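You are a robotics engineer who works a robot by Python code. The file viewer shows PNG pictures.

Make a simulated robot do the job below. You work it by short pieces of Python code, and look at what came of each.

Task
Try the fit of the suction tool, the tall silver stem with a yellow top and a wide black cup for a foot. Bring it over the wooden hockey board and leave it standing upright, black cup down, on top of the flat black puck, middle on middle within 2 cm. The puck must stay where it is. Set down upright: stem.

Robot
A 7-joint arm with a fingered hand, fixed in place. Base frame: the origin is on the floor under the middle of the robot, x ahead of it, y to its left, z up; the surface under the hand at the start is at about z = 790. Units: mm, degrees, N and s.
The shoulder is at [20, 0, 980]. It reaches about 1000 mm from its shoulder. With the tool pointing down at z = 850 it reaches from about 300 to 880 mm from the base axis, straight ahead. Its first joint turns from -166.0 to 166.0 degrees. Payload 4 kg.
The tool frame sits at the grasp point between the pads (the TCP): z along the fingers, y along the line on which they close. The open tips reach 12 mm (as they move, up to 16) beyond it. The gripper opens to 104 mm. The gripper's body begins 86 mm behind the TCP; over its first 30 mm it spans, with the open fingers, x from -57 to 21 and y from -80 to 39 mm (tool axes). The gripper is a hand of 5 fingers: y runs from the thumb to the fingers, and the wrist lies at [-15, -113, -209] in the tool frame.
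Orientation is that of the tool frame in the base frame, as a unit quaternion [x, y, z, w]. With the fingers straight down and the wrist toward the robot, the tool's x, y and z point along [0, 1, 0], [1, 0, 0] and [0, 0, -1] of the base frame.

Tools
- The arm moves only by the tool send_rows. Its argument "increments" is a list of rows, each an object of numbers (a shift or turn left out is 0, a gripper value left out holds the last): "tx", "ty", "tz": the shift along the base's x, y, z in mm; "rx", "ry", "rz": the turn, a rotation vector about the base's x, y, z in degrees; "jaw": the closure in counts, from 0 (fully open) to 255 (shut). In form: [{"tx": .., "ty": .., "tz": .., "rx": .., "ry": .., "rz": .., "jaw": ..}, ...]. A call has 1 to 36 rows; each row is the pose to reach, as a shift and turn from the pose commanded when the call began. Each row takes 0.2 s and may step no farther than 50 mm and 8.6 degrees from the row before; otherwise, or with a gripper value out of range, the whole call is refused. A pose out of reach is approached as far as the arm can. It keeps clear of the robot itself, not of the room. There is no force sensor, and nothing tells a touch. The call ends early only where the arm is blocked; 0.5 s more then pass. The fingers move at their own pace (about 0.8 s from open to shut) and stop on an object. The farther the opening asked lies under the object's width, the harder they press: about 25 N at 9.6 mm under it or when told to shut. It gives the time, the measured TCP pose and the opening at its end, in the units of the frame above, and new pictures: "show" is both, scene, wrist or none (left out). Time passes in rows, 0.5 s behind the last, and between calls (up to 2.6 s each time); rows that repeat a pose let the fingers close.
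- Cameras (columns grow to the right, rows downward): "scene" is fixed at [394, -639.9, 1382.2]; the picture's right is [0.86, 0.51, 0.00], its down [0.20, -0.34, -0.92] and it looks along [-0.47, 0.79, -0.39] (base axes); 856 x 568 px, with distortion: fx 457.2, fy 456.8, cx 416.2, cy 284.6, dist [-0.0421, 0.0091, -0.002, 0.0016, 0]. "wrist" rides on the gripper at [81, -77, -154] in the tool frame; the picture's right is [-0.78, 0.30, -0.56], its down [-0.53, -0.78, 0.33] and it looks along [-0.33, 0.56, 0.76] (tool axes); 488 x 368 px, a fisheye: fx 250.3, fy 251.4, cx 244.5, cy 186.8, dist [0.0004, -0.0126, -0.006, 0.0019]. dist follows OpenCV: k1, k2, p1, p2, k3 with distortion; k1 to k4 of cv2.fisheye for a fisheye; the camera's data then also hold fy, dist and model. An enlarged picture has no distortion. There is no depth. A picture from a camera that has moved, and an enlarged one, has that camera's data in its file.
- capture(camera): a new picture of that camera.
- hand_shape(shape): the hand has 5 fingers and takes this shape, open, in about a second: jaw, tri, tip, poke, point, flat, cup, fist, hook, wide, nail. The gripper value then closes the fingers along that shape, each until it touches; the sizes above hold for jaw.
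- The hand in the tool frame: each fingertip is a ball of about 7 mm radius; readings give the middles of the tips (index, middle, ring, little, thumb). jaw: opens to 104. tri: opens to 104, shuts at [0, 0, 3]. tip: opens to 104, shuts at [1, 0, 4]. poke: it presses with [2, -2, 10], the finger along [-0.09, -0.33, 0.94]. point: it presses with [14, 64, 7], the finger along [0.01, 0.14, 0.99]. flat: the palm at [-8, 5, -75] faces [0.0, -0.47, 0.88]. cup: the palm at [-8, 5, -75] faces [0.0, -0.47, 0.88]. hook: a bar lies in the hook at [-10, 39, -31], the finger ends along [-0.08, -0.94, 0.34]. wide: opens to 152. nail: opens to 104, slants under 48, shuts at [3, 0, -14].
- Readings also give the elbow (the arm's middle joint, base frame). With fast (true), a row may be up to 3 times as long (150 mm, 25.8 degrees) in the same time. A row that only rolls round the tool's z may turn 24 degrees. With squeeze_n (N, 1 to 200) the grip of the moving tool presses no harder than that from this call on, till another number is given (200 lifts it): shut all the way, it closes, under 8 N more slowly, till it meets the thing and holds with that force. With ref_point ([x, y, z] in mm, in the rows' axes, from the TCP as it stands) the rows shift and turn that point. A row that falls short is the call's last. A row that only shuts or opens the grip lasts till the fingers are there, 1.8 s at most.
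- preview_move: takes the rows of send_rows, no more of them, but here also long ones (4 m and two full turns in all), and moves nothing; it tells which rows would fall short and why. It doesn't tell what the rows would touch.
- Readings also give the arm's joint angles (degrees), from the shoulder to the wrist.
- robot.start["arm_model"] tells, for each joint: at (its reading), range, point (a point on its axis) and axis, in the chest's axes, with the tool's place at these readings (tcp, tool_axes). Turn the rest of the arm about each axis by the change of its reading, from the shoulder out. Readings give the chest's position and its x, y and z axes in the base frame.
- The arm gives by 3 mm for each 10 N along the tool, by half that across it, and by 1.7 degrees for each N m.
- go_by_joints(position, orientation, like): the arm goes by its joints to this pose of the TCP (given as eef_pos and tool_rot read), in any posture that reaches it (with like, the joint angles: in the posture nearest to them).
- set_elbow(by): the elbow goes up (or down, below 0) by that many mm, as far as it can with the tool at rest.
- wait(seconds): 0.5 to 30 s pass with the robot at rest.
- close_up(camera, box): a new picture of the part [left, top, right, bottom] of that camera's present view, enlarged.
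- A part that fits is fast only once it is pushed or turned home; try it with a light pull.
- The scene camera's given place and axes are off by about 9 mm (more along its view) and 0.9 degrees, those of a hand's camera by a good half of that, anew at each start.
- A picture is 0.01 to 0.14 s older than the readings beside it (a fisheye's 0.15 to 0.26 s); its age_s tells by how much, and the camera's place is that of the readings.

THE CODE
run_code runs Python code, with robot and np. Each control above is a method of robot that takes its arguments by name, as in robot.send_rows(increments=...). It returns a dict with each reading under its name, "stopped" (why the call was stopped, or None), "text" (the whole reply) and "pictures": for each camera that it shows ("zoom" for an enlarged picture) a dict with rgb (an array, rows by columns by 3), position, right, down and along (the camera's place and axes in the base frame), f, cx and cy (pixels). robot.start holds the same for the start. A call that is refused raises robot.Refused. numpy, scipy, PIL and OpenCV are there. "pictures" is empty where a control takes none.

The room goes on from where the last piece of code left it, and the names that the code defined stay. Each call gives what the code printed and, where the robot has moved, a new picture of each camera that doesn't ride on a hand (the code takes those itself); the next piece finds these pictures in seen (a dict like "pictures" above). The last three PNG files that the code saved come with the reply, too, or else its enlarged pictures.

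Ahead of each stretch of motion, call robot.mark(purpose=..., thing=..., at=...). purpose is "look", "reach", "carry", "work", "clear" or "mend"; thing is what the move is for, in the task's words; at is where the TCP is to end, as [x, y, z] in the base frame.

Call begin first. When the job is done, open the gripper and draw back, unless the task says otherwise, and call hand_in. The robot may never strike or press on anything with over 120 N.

Request:
begin()

```text
The code runs in /workdir/runs/start0.
time: 0.0
eef_pos: [249.2, 450.4, 1106.9]
tool_rot: [0.707, 0.707, 0.0, 0.0]
grip_width: 103.5
shape: jaw
fingertips: [[6.1, 58.2, 2.5], [-11.1, 58.9, 4.0], [-27.0, 59.5, 0.0], [-42.7, 56.2, -18.6], [0.3, -58.4, 1.7]]
joint angles: [-74.1, 10.8, 1.2, 84.8, -37.0, 76.7, 81.6]
elbow: [40.6, 68.7, 1355.1]
chest position: [-0.7, 0.0, 980.6]
chest axes: [[1.0, 0.0, 0.0], [0.0, 1.0, 0.0], [0.0, 0.0, 1.0]]
at 0 s; pictures: scene
```

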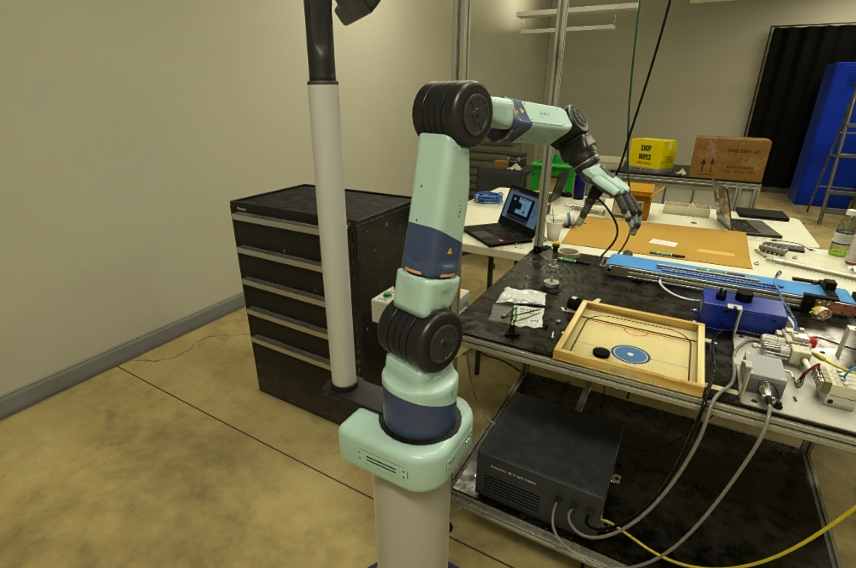

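```python
import json
print({k:(v if k not in('pictures',) else list(v.keys())) for k,v in robot.start.items()})
from PIL import Image
r=robot.close_up(camera="scene", box=[470,250,650,380])
z=r['pictures']['zoom']; print({k:v for k,v in z.items() if k!='rgb'}, z['rgb'].shape)
Image.fromarray(z['rgb']).save('a.png')
r=robot.close_up(camera="scene", box=[540,280,720,410])
z2=r['pictures']['zoom']; Image.fromarray(z2['rgb']).save('b.png')
r=robot.capture(camera="wrist")
w=r['pictures']['wrist']; print({k:v for k,v in w.items() if k!='rgb'})
Image.fromarray(w['rgb']).resize((976,736),Image.LANCZOS).save('c.png')
```

```text
{'stopped': None, 'text': 'time: 0.0\neef_pos: [249.2, 450.4, 1106.9]\ntool_rot: [0.707, 0.707, 0.0, 0.0]\ngrip_width: 103.5\nshape: jaw\nfingertips: [[6.1, 58.2, 2.5], [-11.1, 58.9, 4.0], [-27.0, 59.5, 0.0], [-42.7, 56.2, -18.6], [0.3, -58.4, 1.7]]\njoint angles: [-74.1, 10.8, 1.2, 84.8, -37.0, 76.7, 81.6]\nelbow: [40.6, 68.7, 1355.1]\nchest position: [-0.7, 0.0, 980.6]\nchest axes: [[1.0, 0.0, 0.0], [0.0, 1.0, 0.0], [0.0, 0.0, 1.0]]', 'time': 0.0, 'eef_pos': [249.2, 450.4, 1106.9], 'tool_rot': [0.707, 0.707, 0.0, 0.0], 'grip_width': 103.5, 'shape': 'jaw', 'fingertips': [[6.1, 58.2, 2.5], [-11.1, 58.9, 4.0], [-27.0, 59.5, 0.0], [-42.7, 56.2, -18.6], [0.3, -58.4, 1.7]], 'joint angles': [-74.1, 10.8, 1.2, 84.8, -37.0, 76.7, 81.6], 'elbow': [40.6, 68.7, 1355.1], 'chest position': [-0.7, 0.0, 980.6], 'chest axes': [[1.0, 0.0, 0.0], [0.0, 1.0, 0.0], [0.0, 0.0, 1.0]], 'pictures': ['scene', 'wrist'], 'arm_model': {'at': [-74.09, 10.84, 1.19, 84.8, -36.96, 76.67, 81.55], 'range': [[-164.0, 164.0], [-84.0, 118.0], [-147.0, 147.0], [2.0, 152.0], [-164.0, 164.0], [-115.0, 115.0], [-172.0, 172.0]], 'point': [[20.0, 0.0, -190.0], [20.0, 0.0, 0.0], [25.9, 20.6, 112.0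], [39.6, 68.7, 373.2], [70.3, 185.7, 361.3], [135.7, 434.4, 335.9], [177.8, 434.4, 280.0]], 'axis': [[0.0, 0.0, -1.0], [-0.9617, 0.2741, 0.0], [0.0515, 0.1808, 0.9822], [-0.9671, 0.2545, 0.0039], [0.2529, 0.9625, -0.0982], [-0.79, 0.1469, -0.5953], [0.6018, 0.0, -0.7987]], 'slides': [False, False, False, False, False, False, False], 'tcp': [249.2, 449.5, 126.7], 'tool_axes': [[0.0, 1.0, 0.0], [1.0, 0.0, 0.0], [0.0, 0.0, -1.0]]}}
{'position': array([ 394. , -639.9, 1382.2]), 'right': array([0.8603, 0.5099, 0.    ]), 'down': array([ 0.2005, -0.3382, -0.9195]), 'along': array([-0.4688,  0.791 , -0.3932]), 'f': 1975.0, 'cx': -198.6, 'cy': 149.9, 'age_s': 0.107} (569, 856, 3)
{'position': array([ 172. ,  530. , 1260.5]), 'right': array([ 0.2967, -0.7755,  0.5572]), 'down': array([-0.7763, -0.5356, -0.3321]), 'along': array([ 0.5561, -0.3341, -0.761 ]), 'f': 250.3, 'cx': 244.5, 'cy': 186.8, 'fy': 251.4, 'dist': array([ 0.0004, -0.0126, -0.006 ,  0.0019]), 'model': 'fisheye', 'age_s': 0.206}
at 0 s; pictures: a.png, b.png, c.png
```

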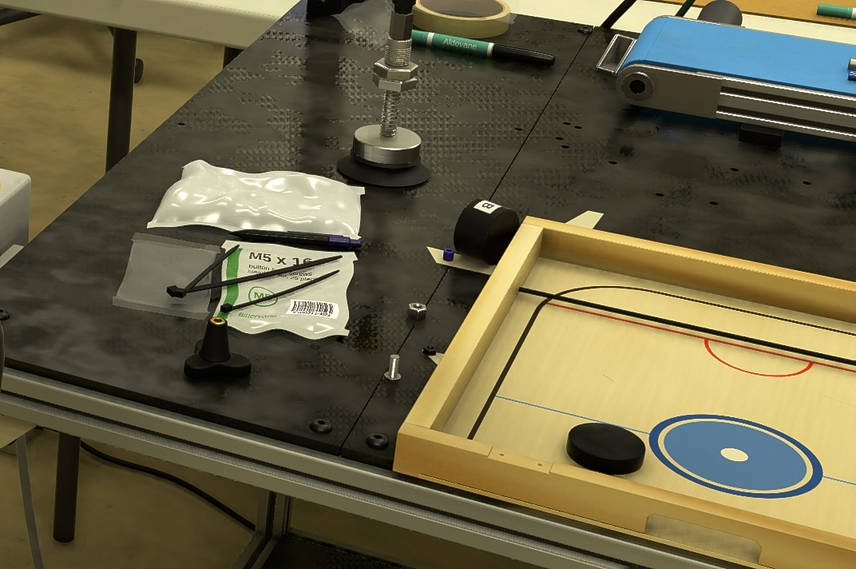

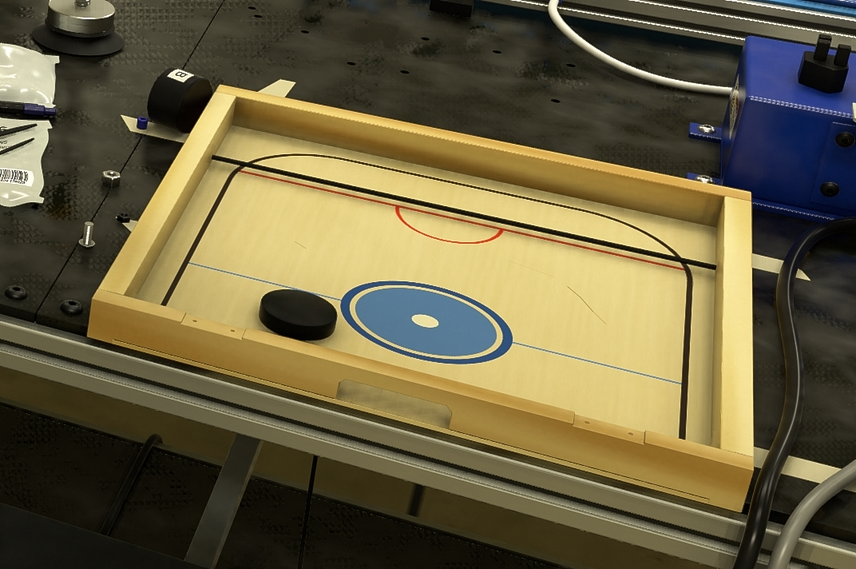

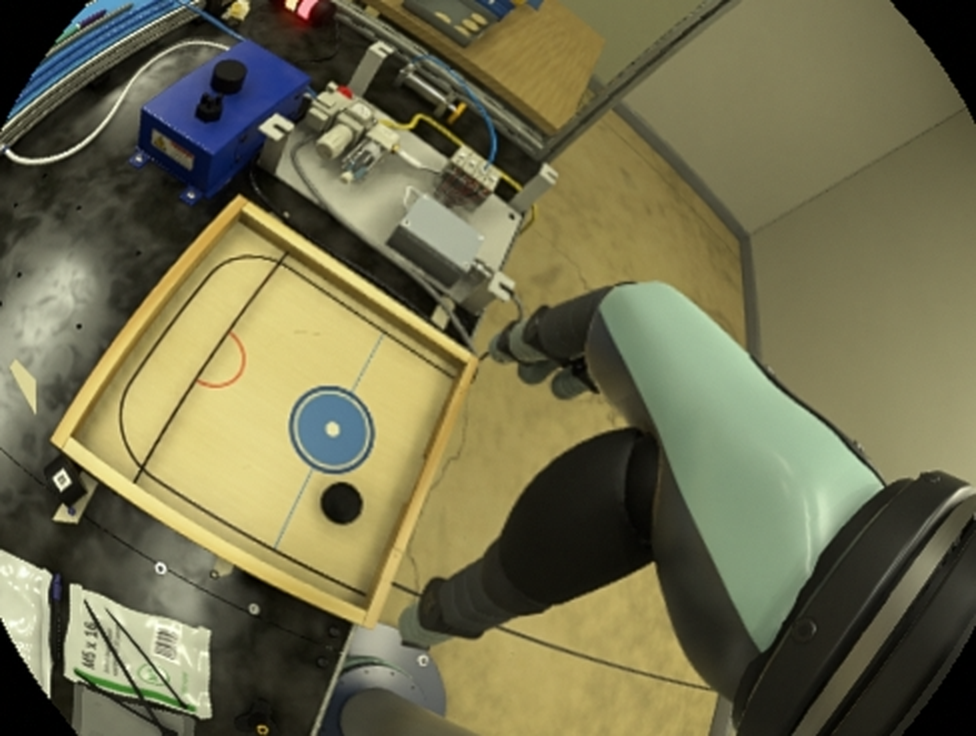

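```python
r=robot.close_up(camera="scene", box=[500,225,605,305])
zs=r['pictures']['zoom']; print({k:v for k,v in zs.items() if k!='rgb'}, zs['rgb'].shape)
Image.fromarray(zs['rgb']).save('a.png')
r=robot.close_up(camera="scene", box=[440,130,700,320])
z3=r['pictures']['zoom']; Image.fromarray(z3['rgb']).save('b.png');print({k:v for k,v in z3.items() if k!='rgb'})
r=robot.close_up(camera="wrist", box=[90,180,250,300])
zw=r['pictures']['zoom']; Image.fromarray(zw['rgb']).save('c.png');print({k:v for k,v in zw.items() if k!='rgb'})
print({k:v for k,v in z2.items() if k!='rgb'})
```

```text
{'position': array([ 394. , -639.9, 1382.2]), 'right': array([0.8603, 0.5099, 0.    ]), 'down': array([ 0.2005, -0.3382, -0.9195]), 'along': array([-0.4688,  0.791 , -0.3932]), 'f': 3228.6, 'cx': -538.1, 'cy': 422.5, 'age_s': 0.107} (569, 856, 3)
{'position': array([ 394. , -639.9, 1382.2]), 'right': array([0.8603, 0.5099, 0.    ]), 'down': array([ 0.2005, -0.3382, -0.9195]), 'along': array([-0.4688,  0.791 , -0.3932]), 'f': 1346.8, 'cx': -31.2, 'cy': 461.6, 'age_s': 0.107}
{'position': array([ 172. ,  530. , 1260.5]), 'right': array([ 0.2967, -0.7755,  0.5572]), 'down': array([-0.7763, -0.5356, -0.3321]), 'along': array([ 0.5561, -0.3341, -0.761 ]), 'f': 606.8, 'cx': 473.4, 'cy': 80.5, 'age_s': 0.206}
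{'position': array([ 394. , -639.9, 1382.2]), 'right': array([0.8603, 0.5099, 0.    ]), 'down': array([ 0.2005, -0.3382, -0.9195]), 'along': array([-0.4688,  0.791 , -0.3932]), 'f': 1954.7, 'cx': -498.2, 'cy': 19.3, 'age_s': 0.107}
at 0 s; pictures: a.png, b.png, c.png
```

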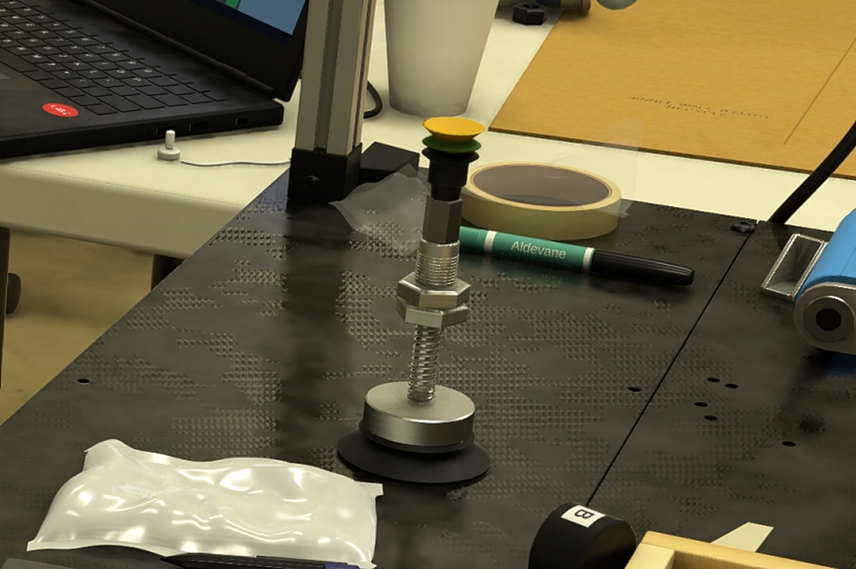

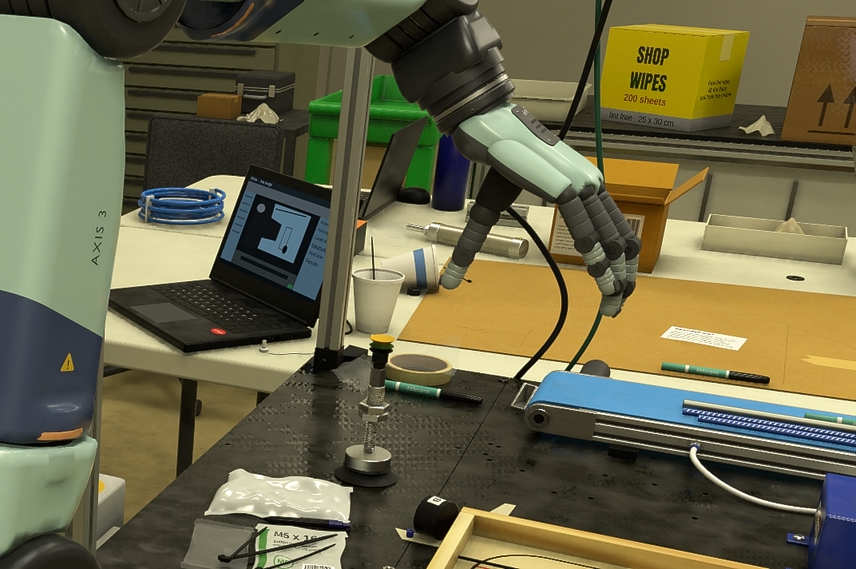

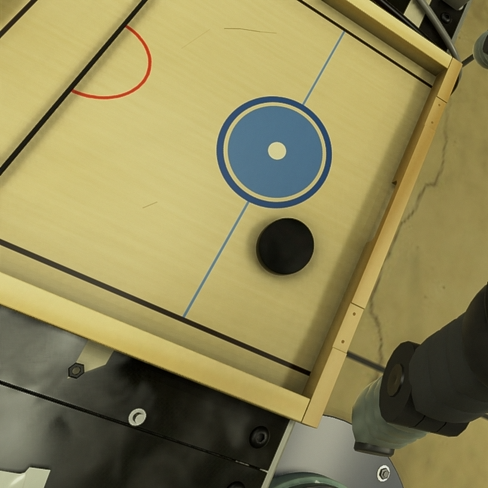

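```python
import cv2
def ray(p,u,v):
    if p.get('model')=='fisheye':
        K=np.array([[p['f'],0,p['cx']],[0,p['fy'],p['cy']],[0,0,1.]])
        x,y=cv2.fisheye.undistortPoints(np.array([[[u,v]]],float),K,np.array(p['dist'],float))[0,0]
    elif 'dist' in p:
        K=np.array([[p['f'],0,p['cx']],[0,p['fy'],p['cy']],[0,0,1.]])
        x,y=cv2.undistortPoints(np.array([[[u,v]]],float),K,np.array(p['dist'],float))[0,0]
    else:
        x,y=(u-p['cx'])/p['f'],(v-p['cy'])/p['f']
    d=x*p['right']+y*p['down']+p['along']
    return np.array(p['position'],float),d/np.linalg.norm(d)
def onz(p,u,v,z):
    o,d=ray(p,u,v); return o+d*(z-o[2])/d[2]
def tri(*rs):
    A=np.zeros((3,3));b=np.zeros(3)
    for o,d in rs:
        M=np.eye(3)-np.outer(d,d);A+=M;b+=M@o
    X=np.linalg.solve(A,b)
    return X.round(1),[round(float(np.linalg.norm(np.cross(X-o,d))),1) for o,d in rs]
def proj(p,X):
    q=np.array(X,float)-p['position']; c=np.array([q@p['right'],q@p['down'],q@p['along']])
    if p.get('model')=='fisheye':
        rr=np.hypot(c[0],c[1]);th=np.arctan2(rr,c[2]);k=p['dist']
        td=th*(1+k[0]*th**2+k[1]*th**4+k[2]*th**6+k[3]*th**8)
        return np.array([p['cx']+p['f']*td*c[0]/rr,p['cy']+p['fy']*td*c[1]/rr])
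    return np.array([p['cx']+p['f']*c[0]/c[2],p['cy']+p['f']*c[1]/c[2]])
print('centre spot',tri(ray(z2,424.5,321),ray(zw,277,150.5)))
print('puck top',tri(ray(z2,298,308),ray(zw,286,247)))
print('blue line L',tri(ray(z2,190,264),ray(zw,184,317)))
print('blue line R',tri(ray(z2,683,383),ray(zw,344,32)))
print('red arc L',tri(ray(z2,398,207),ray(zw,73,92)))
print('red arc R',tri(ray(z2,502,231),ray(zw,127,27)))
print('screw',tri(ray(z2,71,306),ray(zw,260,437)))
print('corner',tri(ray(z2,92,299),ray(zw,319,427)))
for zz in (780,790,800):
    print(zz,'stem foot',onz(zs,414,452,zz), onz(zs,337,449,zz),onz(zs,491,456,zz))
```

```text
centre spot (array([356.1, 459.4, 780.6]), [2.4, 2.4])
puck top (array([291.2, 419.7, 790.3]), [3.7, 3.7])
blue line L (array([222.9, 458.8, 779.8]), [4.4, 4.4])
blue line R (array([485.9, 459.7, 781.9]), [2.3, 2.3])
red arc L (array([322.1, 601.9, 778.3]), [3.2, 3.2])
red arc R (array([383.6, 602.2, 778.1]), [2.3, 2.3])
screw (array([174.4, 374.1, 780.3]), [4.3, 4.3])
corner (array([191.5, 346.1, 804.8]), [4.0, 4.0])
780 stem foot [ 74.20347783 767.04296506 780.        ] [ 42.41006695 752.24087891 780.        ] [106.15851104 780.62022965 780.        ]
790 stem foot [ 79.51394814 743.67958139 790.        ] [ 48.24849161 729.1232954  790.        ] [110.93834313 757.03138492 790.        ]
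800 stem foot [ 84.82441845 720.31619771 800.        ] [ 54.08691628 706.00571189 800.        ] [115.71817523 733.44254019 800.        ]
at 0 s; pictures: none, as the robot has not moved
```

```python
for zt in (775,785):
    F=onz(zs,414,452,zt+2)
    print('table',zt,'foot',F.round(1))
    def hz(u,v):
        o,d=ray(zs,u,v); t=((F-o)[:2]@d[:2])/(d[:2]@d[:2]); P=o+t*d; return P,t
    for nm,u,v,wpx in [('top',455,125,62),('green',452,143,58),('black',451,152,58),('neck',448,175,38),('hex top',444,198,38),('hex bot',439,240,38),('thread bot',435,283,42),('nut bot',432,318,72),('disc top',420,402,110),('foot',414,452,154)]:
        P,t=hz(u,v); dep=(P-zs['position'])@zs['along']
        print(nm,P.round(1),'h',round(P[2]-zt,1),'w',round(wpx*dep/zs['f']*0.96,1))
print('post',onz(zs,325,195,780),'cable',onz(zs,770,225,780),'conv',onz(zs,800,340,780))
from scipy.spatial.transform import Rotation as R
def rows_line(d,rv,n,jaw=None,ease=True):
    out=[]
    for i in range(1,n+1):
        s=i/n
        if ease: s=0.5*s+0.5*(3*s*s-2*s**3)
        r=dict(zip(('tx','ty','tz','rx','ry','rz'),[float(x) for x in list(np.array(d)*s)+list(np.array(rv)*s)]))
        if jaw is not None: r['jaw']=jaw
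        out.append(r)
    return out
for ang in (45,60,75,90):
    p=robot.preview_move(increments=[dict(tx=-172,ty=305,tz=-100,rz=ang),dict(tx=-172,ty=305,tz=-215,rz=ang),dict(tx=-172,ty=305,tz=-130,rz=ang),dict(tx=42,ty=-30,tz=-130,rz=ang),dict(tx=42,ty=-30,tz=-200,rz=ang)])
    print(ang,p['text'])
r=robot.close_up(camera="scene", box=[565,170,655,245])
zh=r['pictures']['zoom']; Image.fromarray(zh['rgb']).save('a.png')
r=robot.close_up(camera="wrist", box=[180,130,330,340])
zf=r['pictures']['zoom']; Image.fromarray(zf['rgb']).save('b.png')
Rt=R.from_quat(robot.start['tool_rot']).as_matrix(); P0=np.array(robot.start['eef_pos'])
for t in robot.start['fingertips']:
    X=P0+Rt@np.array(t); print(X.round(1),proj(zh,X).round(1),proj(zf,X).round(1))
```

```text
table 775 foot [ 72.6 774.1 777. ]
top [ 72.4 774.  936.7] h 161.7 w 26.6
green [ 72.1 773.9 928.2] h 153.2 w 25.0
black [ 72.2 774.  924. ] h 149.0 w 25.0
neck [ 72.2 773.9 913.1] h 138.1 w 16.4
hex top [ 71.7 773.8 902.1] h 127.1 w 16.5
hex bot [ 71.8 773.9 882. ] h 107.0 w 16.6
thread bot [ 72.4 774.  861.2] h 86.2 w 18.4
nut bot [ 73.  774.2 844.2] h 69.2 w 31.7
disc top [ 72.5 774.  802.3] h 27.3 w 49.0
foot [ 72.6 774.1 777. ] h 2.0 w 69.0
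table 785 foot [ 77.9 750.7 787. ]
top [ 77.8 750.7 944.1] h 159.1 w 26.2
green [ 77.5 750.6 935.7] h 150.7 w 24.6
black [ 77.5 750.6 931.6] h 146.6 w 24.6
neck [ 77.5 750.6 920.9] h 135.9 w 16.2
hex top [ 77.  750.5 910.1] h 125.1 w 16.2
hex bot [ 77.2 750.5 890.3] h 105.3 w 16.3
thread bot [ 77.8 750.7 869.8] h 84.8 w 18.1
nut bot [ 78.4 750.8 853. ] h 68.0 w 31.2
disc top [ 77.8 750.7 811.9] h 26.9 w 48.2
foot [ 77.9 750.7 787. ] h 2.0 w 67.9
post [ -69.82239262 1104.20245622  780.        ] cable [ 157.18622789 1179.96557452  780.        ] conv [ 202.81915768 1006.84056434  780.        ]
45 every row is in reach
fingertips at the last pose, as now bent (base frame): [[328.0, 465.0, 904.0], [341.0, 453.0, 903.0], [353.0, 441.0, 907.0], [362.0, 429.0, 926.0], [249.0, 378.0, 905.0]]
60 every row is in reach
fingertips at the last pose, as now bent (base frame): [[315.0, 473.0, 904.0], [330.0, 465.0, 903.0], [345.0, 457.0, 907.0], [357.0, 447.0, 926.0], [262.0, 368.0, 905.0]]
75 every row is in reach
fingertips at the last pose, as now bent (base frame): [[300.0, 477.0, 904.0], [317.0, 474.0, 903.0], [333.0, 469.0, 907.0], [347.0, 463.0, 926.0], [276.0, 362.0, 905.0]]
90 every row is in reach
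fingertips at the last pose, as now bent (base frame): [[285.0, 477.0, 904.0], [302.0, 478.0, 903.0], [319.0, 478.0, 907.0], [334.0, 476.0, 926.0], [291.0, 360.0, 905.0]]
[ 307.4  456.5 1104.4] [597.8 418.9] [240.   87.8]
[ 308.1  439.3 1102.9] [591.6 438. ] [267.4 109.1]
[ 308.7  423.4 1106.9] [589.1 438. ] [299.1 123.9]
[ 305.4  407.7 1125.5] [581.2 386.1] [352.6 135.2]
[ 190.8  450.7 1105.2] [190.1 368.6] [154.  375.7]
at 0 s; pictures: scene, a.png, b.png
```

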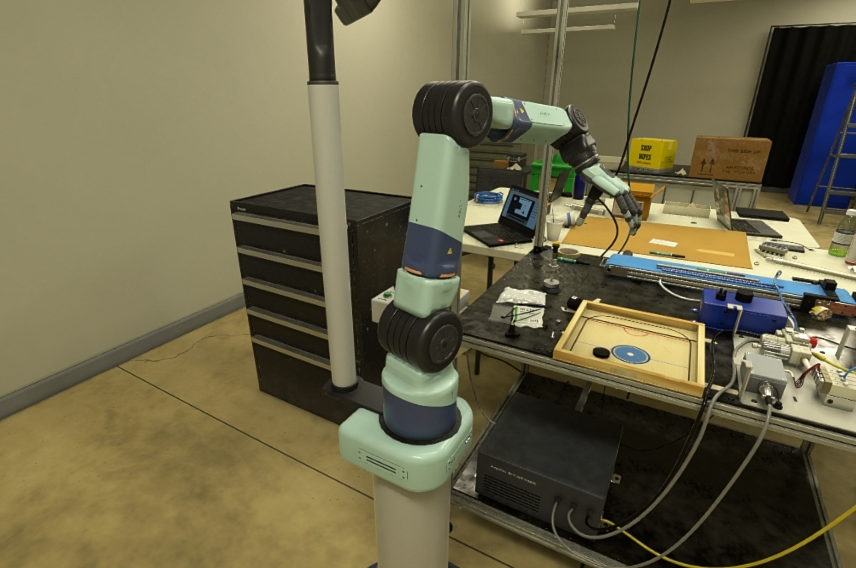

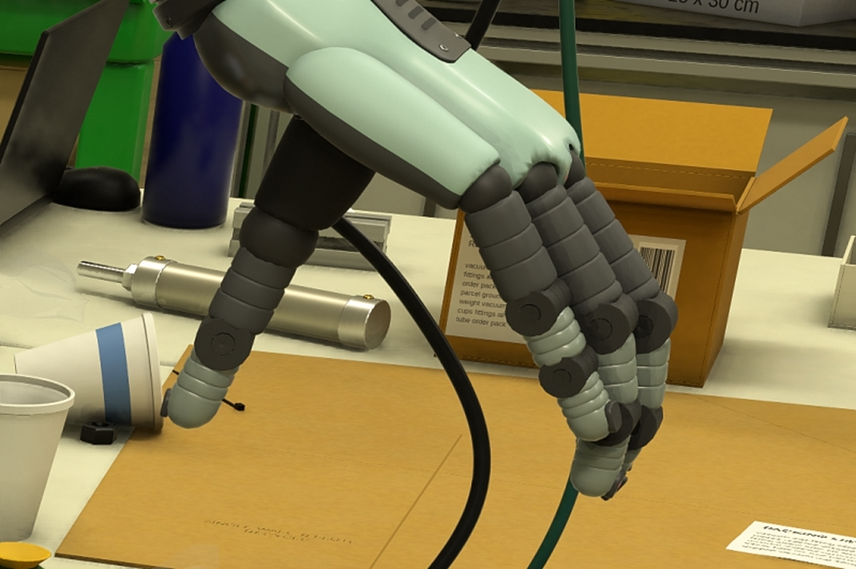

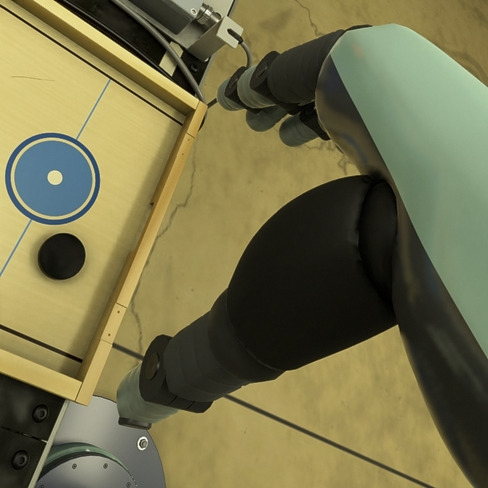

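```python
cmdP=np.array([249.2,450.4,1106.9]); cmdR=R.from_quat([0.70711,0.70711,0,0])
tgt=np.array([73,768,1015.])
robot.mark(purpose="reach",thing="suction tool (stem)",at=tgt.tolist())
n=11; rows=[]
d=tgt-cmdP
for i in range(1,n+1):
    s=i/n; e=0.5*s+0.5*(3*s*s-2*s**3)
    rows.append(dict(tx=d[0]*e,ty=d[1]*e,tz=d[2]*e**1.6,rz=60*e,jaw=int(round(100*e))))
r1=robot.send_rows(increments=rows,show="none")
print(r1['text'])
cmdP=tgt.copy(); cmdR=R.from_euler('z',60,degrees=True)*cmdR
c=robot.capture(camera="wrist"); w1=c['pictures']['wrist']; print(c['text'])
Image.fromarray(w1['rgb']).resize((976,736),Image.LANCZOS).save('a.png')
c=robot.close_up(camera="scene", box=[490,170,640,305]); s1=c['pictures']['zoom']
Image.fromarray(s1['rgb']).save('b.png')
```

```text
time: 2.9
eef_pos: [72.6, 767.1, 1013.9]
tool_rot: [0.257, 0.966, -0.002, 0.0]
grip_width: 63.1
shape: jaw
fingertips: [[6.3, 38.3, 3.7], [-10.9, 38.7, 3.5], [-27.3, 39.1, 0.4], [-43.0, 42.1, -11.9], [0.0, -38.9, 2.4]]
joint angles: [-82.2, 48.8, 18.0, 43.7, -36.7, 59.4, 41.1]
elbow: [60.9, 282.9, 1231.8]
joints allow a turn about the tool's z of: [40.0, -80.0]
chest position: [-0.7, 0.0, 980.6]
chest axes: [[1.0, 0.0, 0.0], [0.0, 1.0, 0.0], [0.0, 0.0, 1.0]]
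taken
at 3 s; pictures: scene, a.png, b.png
```

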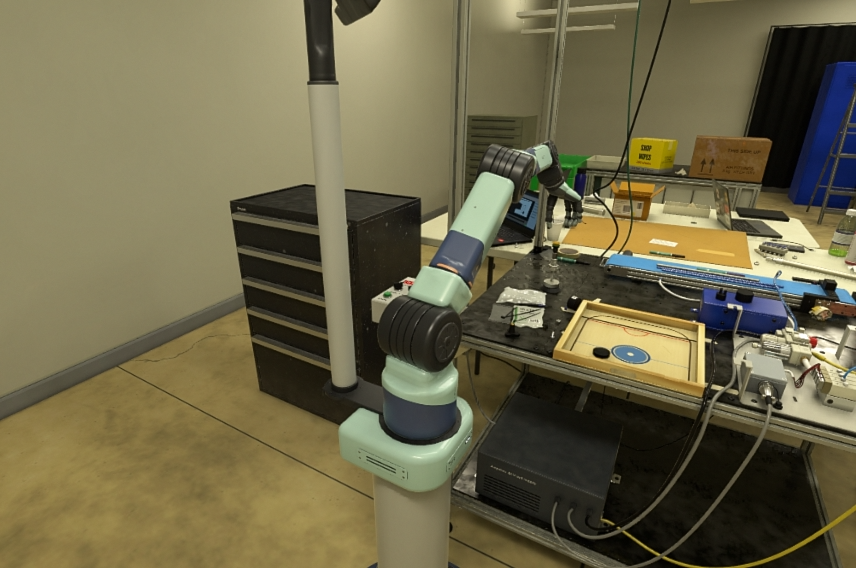

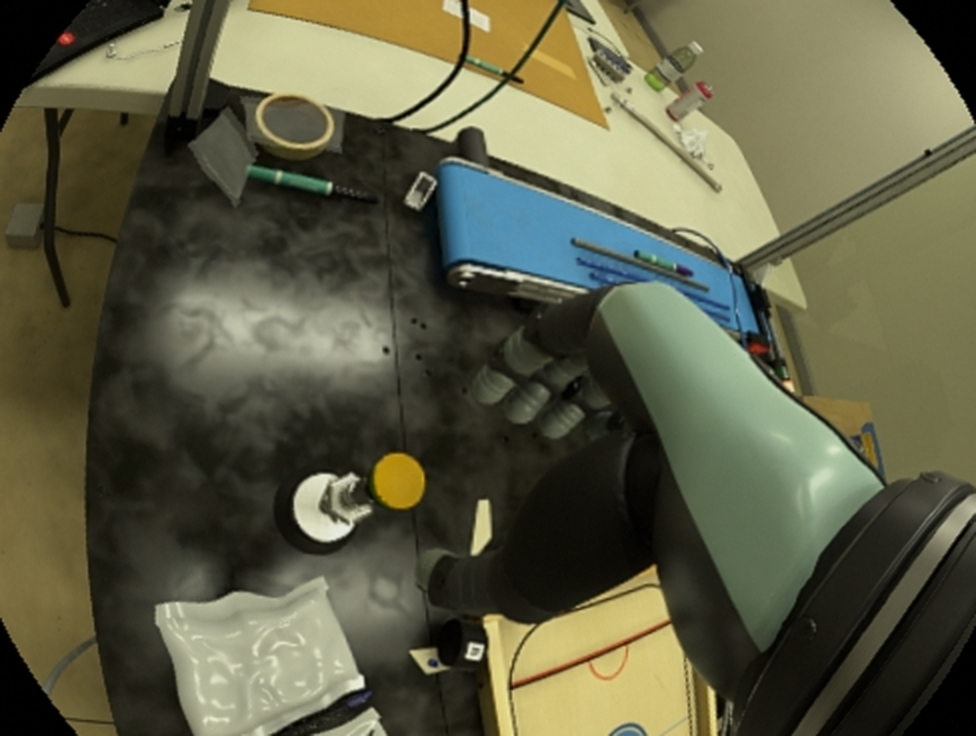

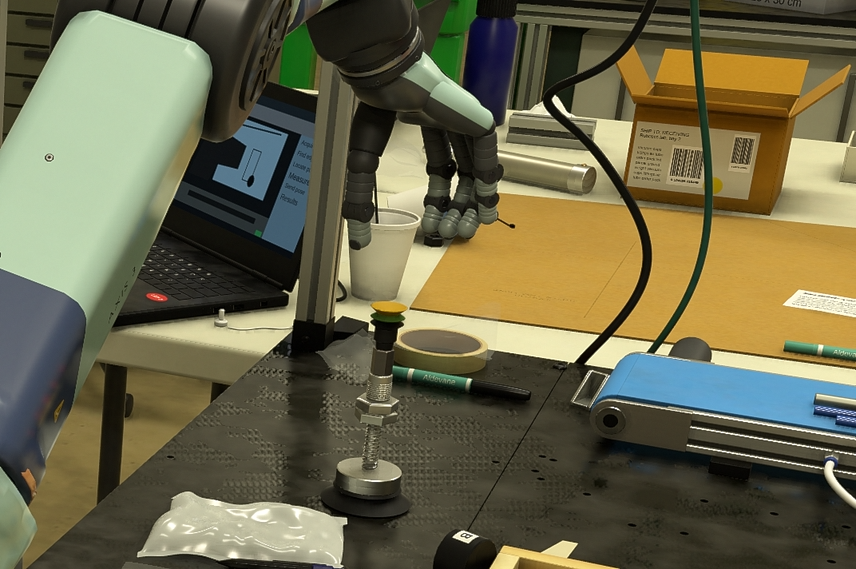

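```python
c=robot.close_up(camera="wrist", box=[125,190,235,300]); w1a=c['pictures']['zoom']
Image.fromarray(w1a['rgb']).resize((976,976),Image.LANCZOS).save('a.png'); print(w1a['rgb'].shape,{k:v for k,v in w1a.items() if k!='rgb'})
c=robot.close_up(camera="scene", box=[520,190,610,260]); s1a=c['pictures']['zoom']
Image.fromarray(s1a['rgb']).save('b.png')
c=robot.close_up(camera="wrist", box=[170,130,310,330]); w1b=c['pictures']['zoom']
Image.fromarray(w1b['rgb']).resize((976,976),Image.LANCZOS).save('c.png'); print(w1b['rgb'].shape)
Rt=R.from_quat(r1['tool_rot']).as_matrix(); P1=np.array(r1['eef_pos'])
for t in r1['fingertips']:
    X=P1+Rt@np.array(t); print(X.round(1),proj(s1a,X).round(1),(2*proj(w1b,X)).round(1))
print('top',tri(ray(zs,455,125),ray(w1,398/2,481/2)))
print('foot',tri(ray(zs,414,452),ray(w1,318/2,511/2)))
```

```text
(488, 488, 3) {'position': array([ -35.4,  741.4, 1168.6]), 'right': array([ 0.8203, -0.1297,  0.5572]), 'down': array([ 0.0758, -0.9408, -0.3305]), 'along': array([ 0.567 ,  0.3133, -0.7618]), 'f': 930.3, 'cx': 523.0, 'cy': -8.8, 'age_s': 0.178}
(488, 488, 3)
[  86.2  803.5 1010. ] [435.4 232.2] [529.  272.5]
[ 101.3  795.3 1010.3] [470.  241.6] [596.8 316.3]
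[ 115.7  787.5 1013.4] [504.8 243.3] [667.7 351.9]
[ 130.8  782.3 1025.7] [547.2 219.9] [769.2 362.6]
[  53.3  733.3 1011.7] [301.1 258. ] [423.5 683.3]
top (array([ 71.8, 774.1, 936.3]), [0.6, 0.6])
foot (array([ 72.1, 773.3, 777. ]), [0.7, 0.7])
at 3 s; pictures: a.png, b.png, c.png
```

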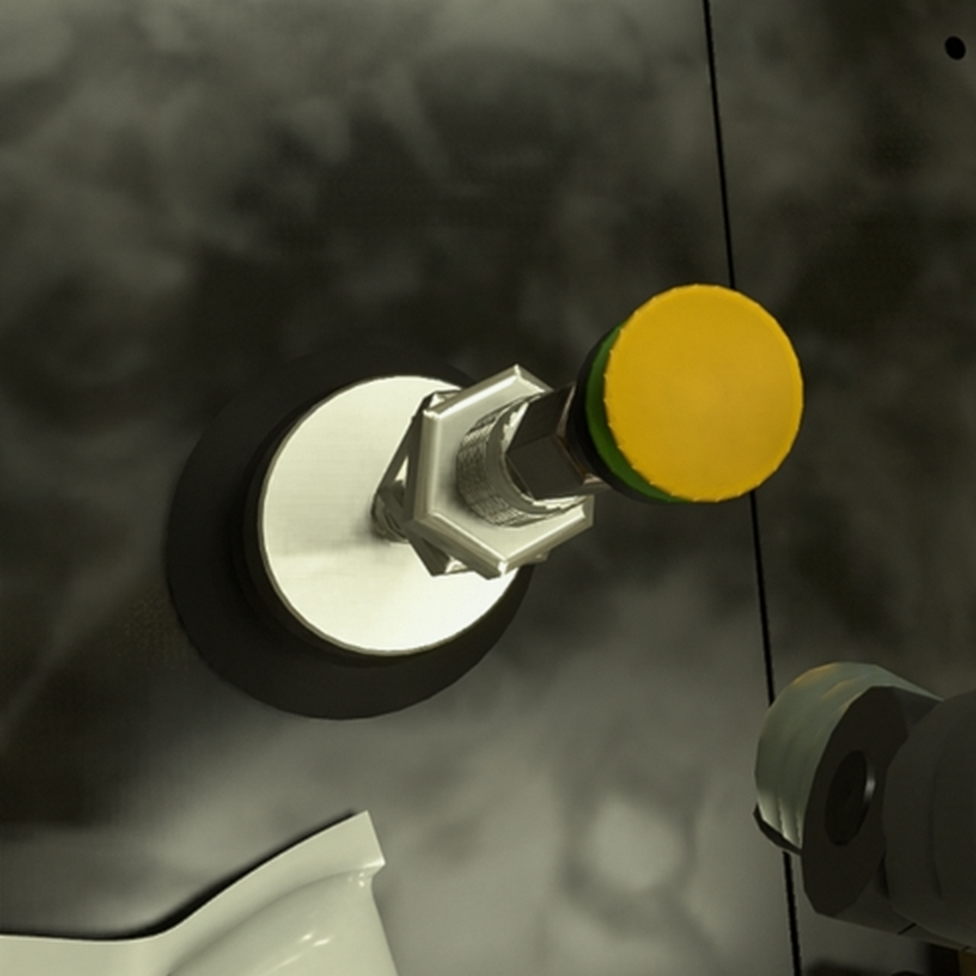

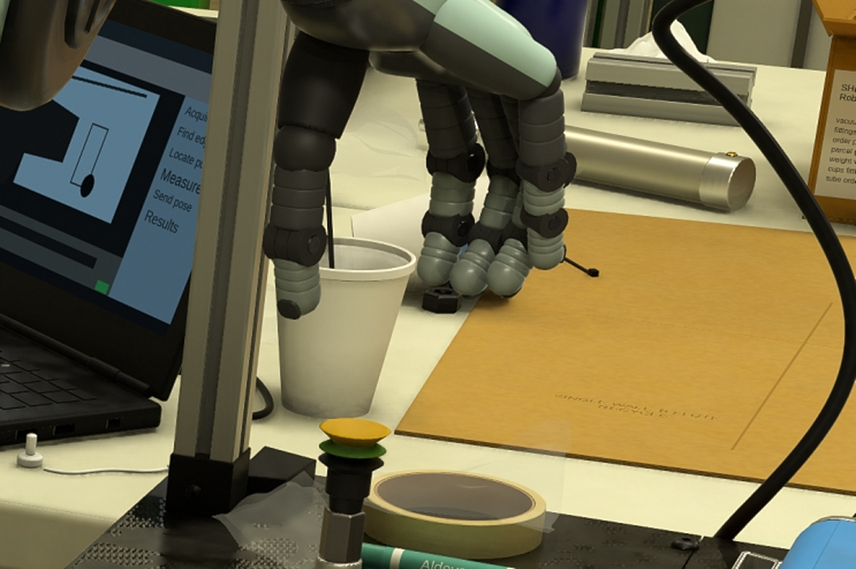

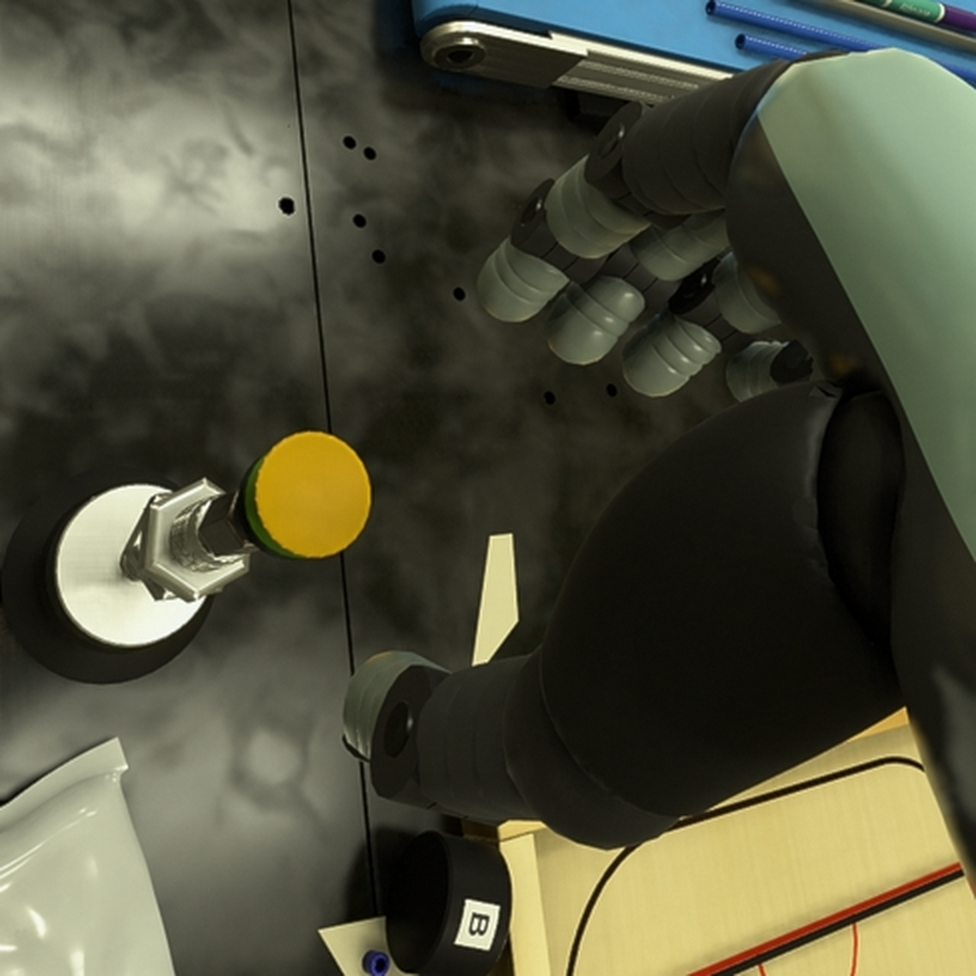

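```python
from scipy.optimize import least_squares
def corr(p,x):
    q=dict(p); A=np.stack([p['right'],p['down'],p['along']],1).astype(float)
    u,_,vt=np.linalg.svd(A); A=u@vt
    B=A@R.from_rotvec(np.radians(x[3:6])).as_matrix()
    q['position']=np.array(p['position'],float)+A@x[:3]; q['right'],q['down'],q['along']=B.T
    return q
def tips(r):
    M=R.from_quat(r['tool_rot']).as_matrix(); return [np.array(r['eef_pos'])+M@np.array(t) for t in r['fingertips']]
T0=tips(robot.start);T1=tips(r1)
obs=[] # (cam,pic,name or xyz,u,v,sigma mm)
def add(n,*l,s=0.7):
    for c,p,u,v in l: obs.append((c,p,n,u,v,s))
add('top',('s',zs,455,125.5),('w',w1a,706/2,393/2))
add('disc',('s',zs,420,402),('w',w1a,394/2,513/2))
add('foot',('s',zs,414,452),('w',w1a,354/2,530/2),s=1.5)
for i,(a,b) in enumerate([((634,389),(287,205)),((712,379),(349,142)),((731,386),(370,153)),((701,404),(359,220)),((711,418),(378,256)),((789,444),(459,294))]):
    add('h%d'%i,('s',zs,*a),('w',w1b,b[0]/2,b[1]/2))
add('h6',('s',z,659,194),('w',w1b,549/2,398/2)); add('h7',('s',z,713,202),('w',w1b,611/2,390/2))
add('spot',('s',z2,424.5,321),('w',zw,277,150.5))
add('puck',('s',z2,298,308),('w',zw,286,247),s=1.5)
add('bL',('s',z2,190,264),('w',zw,184,317)); add('bR',('s',z2,683,383),('w',zw,344,32))
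add('rL',('s',z2,398,207),('w',zw,73,92),('w',w1b,762/2,966/2),s=1.5); add('rR',('s',z2,502,231),('w',zw,127,27),('w',w1b,856/2,925/2),s=1.5)
add('screw',('s',z2,71,305),('w',zw,260,437),s=1.2)
add('B',('s',z,486,206),('w',w1b,478/2,925/2),('w',w,62/2,480/2),s=1.2)
for i,(u,v) in enumerate([(434,268),(468,279),(504,279),(546,254),(298,295)]): add(T1[i],('s',s1a,u,v),s=1.2)
for i,(u,v) in enumerate([(510,290),(581,332),(655,366),(752,377)]): add(T1[i],('w',w1b,u/2,v/2),s=1.2)
add(T0[4],('s',zh,192,405),s=1.2); add(T0[2],('s',zh,593,474),s=1.5); add(T0[3],('s',zh,590,421),s=1.5); add(T0[0],('w',zf,232,96),s=1.5)
def bundle(obs,verbose=True):
    names=[]
    for o in obs:
        if isinstance(o[2],str) and o[2] not in names: names.append(o[2])
    X0=[tri(*[ray(o[1],o[3],o[4]) for o in obs if isinstance(o[2],str) and o[2]==n])[0] for n in names]
    def res(x,det=False):
        out=[];dd=[]
        P={n:x[12+3*i:15+3*i] for i,n in enumerate(names)}
        for c,p,n,u,v,s in obs:
            q=corr(p,x[:6] if c=='s' else x[6:12]); o,d=ray(q,u,v)
            X=P[n] if isinstance(n,str) else n
            e=np.cross(X-o,d); out+=list(e/s); dd.append((c,n if isinstance(n,str) else 'tip',round(float(np.linalg.norm(e)),1)))
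        out+=list(x[:3]/[5,5,8])+list(x[3:6]/0.55)+list(x[6:9]/3.2)+list(x[9:12]/0.32)
        hs=[P[n] for n in names if n[0]=='h']
        out+=[(h[2]-hs[0][2])/0.5 for h in hs[1:]]
        out+=[(P[n][2]-P['spot'][2])/0.5 for n in ('bL','bR','rL','rR')]
        out+=list((P['top']-P['disc'])[:2]/0.5)+list((P['foot']-P['disc'])[:2]/0.5)
        return (P,dd) if det else np.array(out)
    s=least_squares(res,np.concatenate([np.zeros(12)]+X0),loss='soft_l1')
    P,dd=res(s.x,True)
    if verbose:
        print('scene',s.x[:6].round(2),'wrist',s.x[6:12].round(2)); print(dd)
        for n in names: print(n,P[n].round(1))
    return s.x[:6],s.x[6:12],P
xs,xw,PP=bundle(obs)
```

```text
scene [-3.26 -1.4   5.8   0.58  0.17  0.15] wrist [ 5.   -2.63  3.49  0.11 -0.4   0.25]
[('s', 'top', 0.7), ('w', 'top', 0.4), ('s', 'disc', 0.4), ('w', 'disc', 1.2), ('s', 'foot', 0.5), ('w', 'foot', 1.6), ('s', 'h0', 0.1), ('w', 'h0', 0.0), ('s', 'h1', 0.2), ('w', 'h1', 0.2), ('s', 'h2', 0.4), ('w', 'h2', 0.3), ('s', 'h3', 0.1), ('w', 'h3', 0.1), ('s', 'h4', 0.2), ('w', 'h4', 0.1), ('s', 'h5', 0.3), ('w', 'h5', 0.1), ('s', 'h6', 0.2), ('w', 'h6', 0.3), ('s', 'h7', 0.3), ('w', 'h7', 0.2), ('s', 'spot', 0.4), ('w', 'spot', 0.4), ('s', 'puck', 0.2), ('w', 'puck', 0.2), ('s', 'bL', 0.3), ('w', 'bL', 0.3), ('s', 'bR', 0.5), ('w', 'bR', 0.5), ('s', 'rL', 0.7), ('w', 'rL', 0.7), ('w', 'rL', 0.7), ('s', 'rR', 0.3), ('w', 'rR', 0.4), ('w', 'rR', 0.4), ('s', 'screw', 0.6), ('w', 'screw', 0.6), ('s', 'B', 0.8), ('w', 'B', 1.0), ('w', 'B', 1.2), ('s', 'tip', 0.4), ('s', 'tip', 0.3), ('s', 'tip', 0.4), ('s', 'tip', 1.0), ('s', 'tip', 0.7), ('w', 'tip', 0.3), ('w', 'tip', 0.1), ('w', 'tip', 0.6), ('w', 'tip', 0.9), ('s', 'tip', 0.7), ('s', 'tip', 0.7), ('s', 'tip', 0.9), ('w', 'tip', 0.7)]
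top [ 69.9 775.6 950.9]
disc [ 69.6 775.7 817.6]
foot [ 69.6 775.7 792.4]
h0 [140.  914.4 790.3]
h1 [170.5 947.1 790.3]
h2 [180.3 943.2 790.2]
h3 [172.1 911.1 790.2]
h4 [179.6 895.5 790.2]
h5 [217.6 880.8 790.2]
h6 [257.7 834.4 790.4]
h7 [294.1 838.3 790.5]
spot [353.4 461.1 793.6]
puck [289.6 422.3 802.8]
bL [222.6 460.4 793.6]
bR [481.4 461.5 793.7]
rL [320.4 599.4 793.7]
rR [380.4 599.5 793.6]
screw [174.7 377.7 792.9]
B [169.1 653.7 830.5]
at 3 s; pictures: none, as the robot has not moved
```

```python
tgt=np.array([67.4,776.4,912.5])
robot.mark(purpose="reach",thing="suction tool (stem)",at=tgt.tolist())
d=tgt-cmdP; rows=[]; n=6
for i in range(1,n+1):
    s=i/n; e=0.3*s+0.7*(3*s*s-2*s**3); h=min(1,s*2.2)
    rows.append(dict(tx=d[0]*h,ty=d[1]*h,tz=d[2]*e,jaw=int(100+45*s)))
r2=robot.send_rows(increments=rows,show="none"); print(r2['text']); cmdP=tgt.copy()
c=robot.close_up(camera="wrist", box=[170,150,310,290]); w2=c['pictures']['zoom']
c=robot.close_up(camera="scene", box=[510,215,600,300]); s2=c['pictures']['zoom']
def draw(p,x,pts,fn,sc=1):
    im=cv2.resize(np.ascontiguousarray(p['rgb']),None,fx=sc,fy=sc,interpolation=cv2.INTER_CUBIC); q=corr(p,x)
    for X in pts:
        u=(proj(q,X)+0.5)*sc-0.5; cv2.circle(im,(int(round(u[0])),int(round(u[1]))),3,(255,0,0),-1)
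    Image.fromarray(im).save(fn)
pts=tips(r2)+[PP['top'],PP['disc'],[69.7,775.7,908]]
draw(w2,xw,pts,'a.png',2); draw(s2,xs,pts,'b.png')
```

```text
time: 4.6
eef_pos: [66.0, 774.8, 911.9]
tool_rot: [0.259, 0.966, 0.001, -0.001]
grip_width: 43.9
shape: jaw
fingertips: [[5.5, 29.5, 3.8], [-11.0, 29.8, 4.9], [-26.9, 30.3, 0.3], [-42.8, 31.9, -12.0], [0.2, -29.8, 2.4]]
joint angles: [-83.3, 52.8, 14.5, 51.9, -39.3, 48.2, 48.3]
elbow: [52.3, 302.1, 1210.0]
joints allow a turn about the tool's z of: [50.0, -90.0]
chest position: [-0.7, 0.0, 980.6]
chest axes: [[1.0, 0.0, 0.0], [0.0, 1.0, 0.0], [0.0, 0.0, 1.0]]
at 5 s; pictures: scene, a.png, b.png
```

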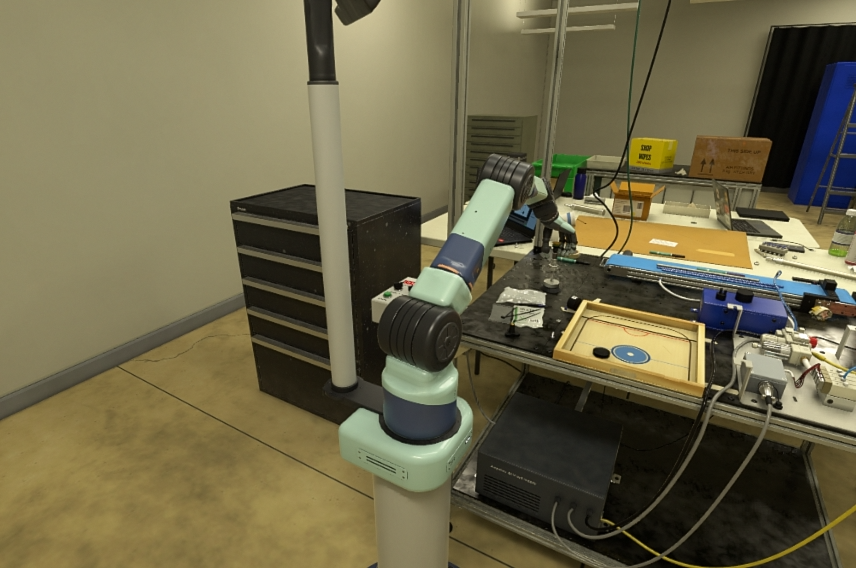

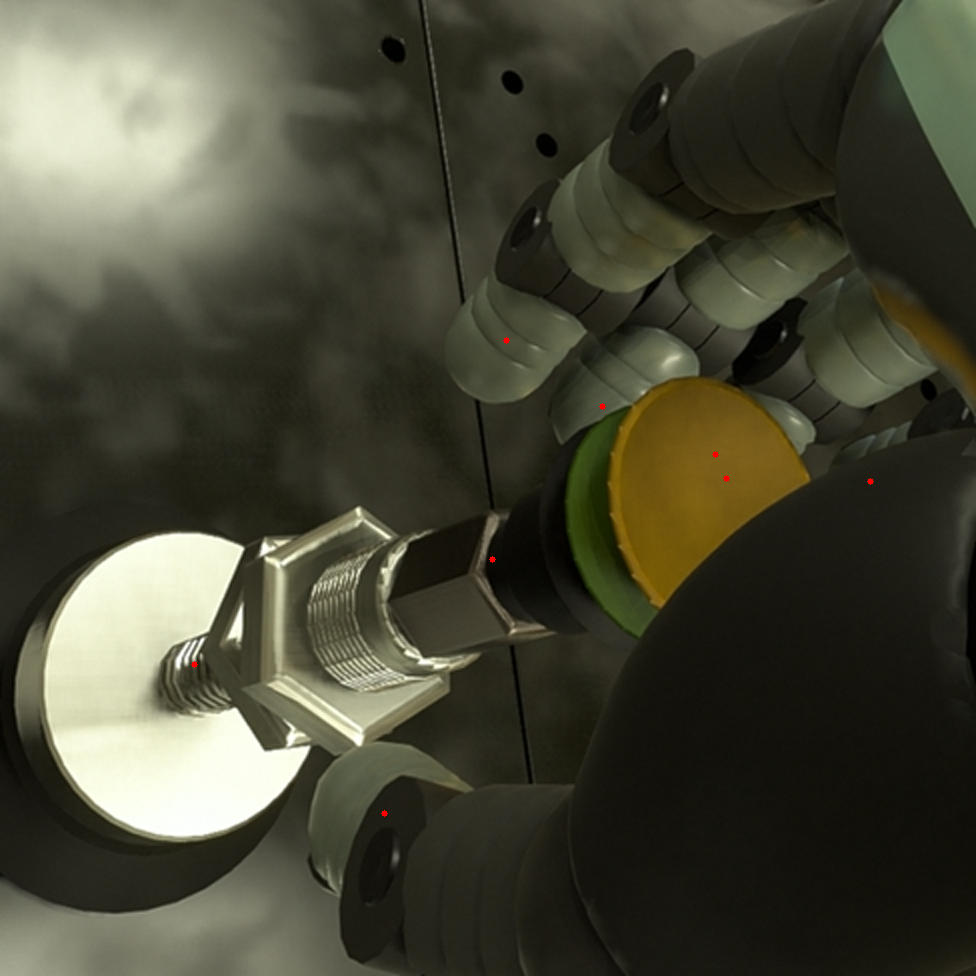

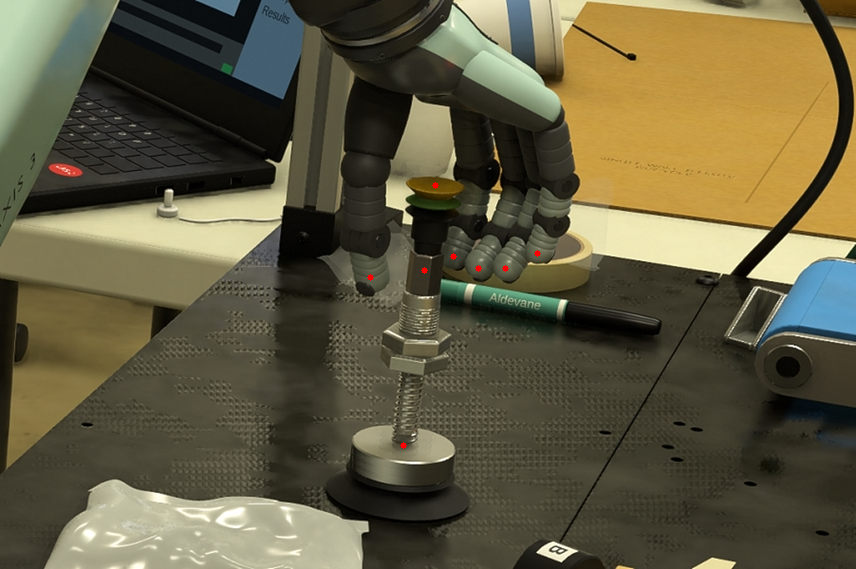

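```python
def fit_ell(pts): 
    e=cv2.fitEllipse(np.array(pts,np.float32)); return e
im=w2['rgb'].astype(int)
M=R.from_quat(r2['tool_rot']).as_matrix(); P2=np.array(r2['eef_pos'])
q=corr(w2,xw)
def circ(q,pts,zv):
    X=np.array([onz(q,u,v,zv)[:2] for u,v in pts]); A=np.c_[2*X,np.ones(len(X))]; s=np.linalg.lstsq(A,(X**2).sum(1),rcond=None)[0]
    return np.r_[s[:2],zv],np.sqrt(s[2]+s[:2]@s[:2])
top=[(697,376),(660,385),(630,412),(613,450),(608,490),(615,535),(632,575),(655,606),(740,387),(780,425),(809,478)]
disc=[(190,532),(140,541),(90,580),(55,640),(44,705),(60,770),(110,820),(180,838),(250,816),(295,768),(240,545)]
for nm,pts,zv in (('top',top,951),('disc',disc,817.6)):
    C,rad=circ(q,[((u+.5)/2-.5,(v+.5)/2-.5) for u,v in pts],zv); print(nm,C.round(1),round(rad,1),'tool',(M.T@(C-P2)).round(1))
for nm,u,v,zz in (('index',498,352,908),):
    X=onz(q,u/2,v/2,zz); print(nm,(M.T@(X-P2)).round(1))
for n,(u,v) in zip(['h0','h3','h4'],[(393,49),(512,82),(546,145)]): print(n,onz(q,u/2,v/2,790.3).round(1),PP[n].round(1))
```

```text
top [ 68.1 772.6 951. ] 13.3 tool [ -2.9  -0.8 -39.1]
disc [ 68.6 773.1 817.6] 23.7 tool [-3.3 -0.3 94.3]
index [ 5.9 27.4  4. ]
h0 [138.9 910.8 790.3] [140.  914.4 790.3]
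h3 [170.9 907.2 790.3] [172.1 911.1 790.2]
h4 [178.1 891.7 790.3] [179.6 895.5 790.2]
at 5 s; pictures: none, as the robot has not moved
```

```python
robot.mark(purpose="reach",thing="suction tool (stem)",at=cmdP.tolist())
r3=robot.send_rows(increments=[dict(jaw=195),dict(jaw=220),dict(jaw=255)],squeeze_n=20,show="none"); print(r3['text'])
c=robot.close_up(camera="wrist", box=[150,150,310,310]); w3=c['pictures']['zoom']
c=robot.close_up(camera="scene", box=[510,215,600,300]); s3=c['pictures']['zoom']
pts=tips(r3)+[PP['top'],PP['disc']]
draw(w3,xw,pts,'a.png',2); draw(s3,xs,pts,'b.png')
```

```text
time: 6.9
eef_pos: [66.0, 774.9, 912.1]
tool_rot: [0.258, 0.966, 0.0, -0.001]
grip_width: 10.4
shape: jaw
fingertips: [[5.6, 9.9, 2.9], [-11.1, 12.9, 3.5], [-27.1, 6.9, -0.1], [-43.0, 9.3, -12.2], [0.8, -9.1, 1.8]]
joint angles: [-83.3, 52.7, 14.5, 51.9, -39.3, 48.2, 48.3]
elbow: [56.6, 300.0, 1210.5]
joints allow a turn about the tool's z of: [50.0, -90.0]
chest position: [-0.7, 0.0, 980.6]
chest axes: [[1.0, 0.0, 0.0], [0.0, 1.0, 0.0], [0.0, 0.0, 1.0]]
at 7 s; pictures: scene, a.png, b.png
```

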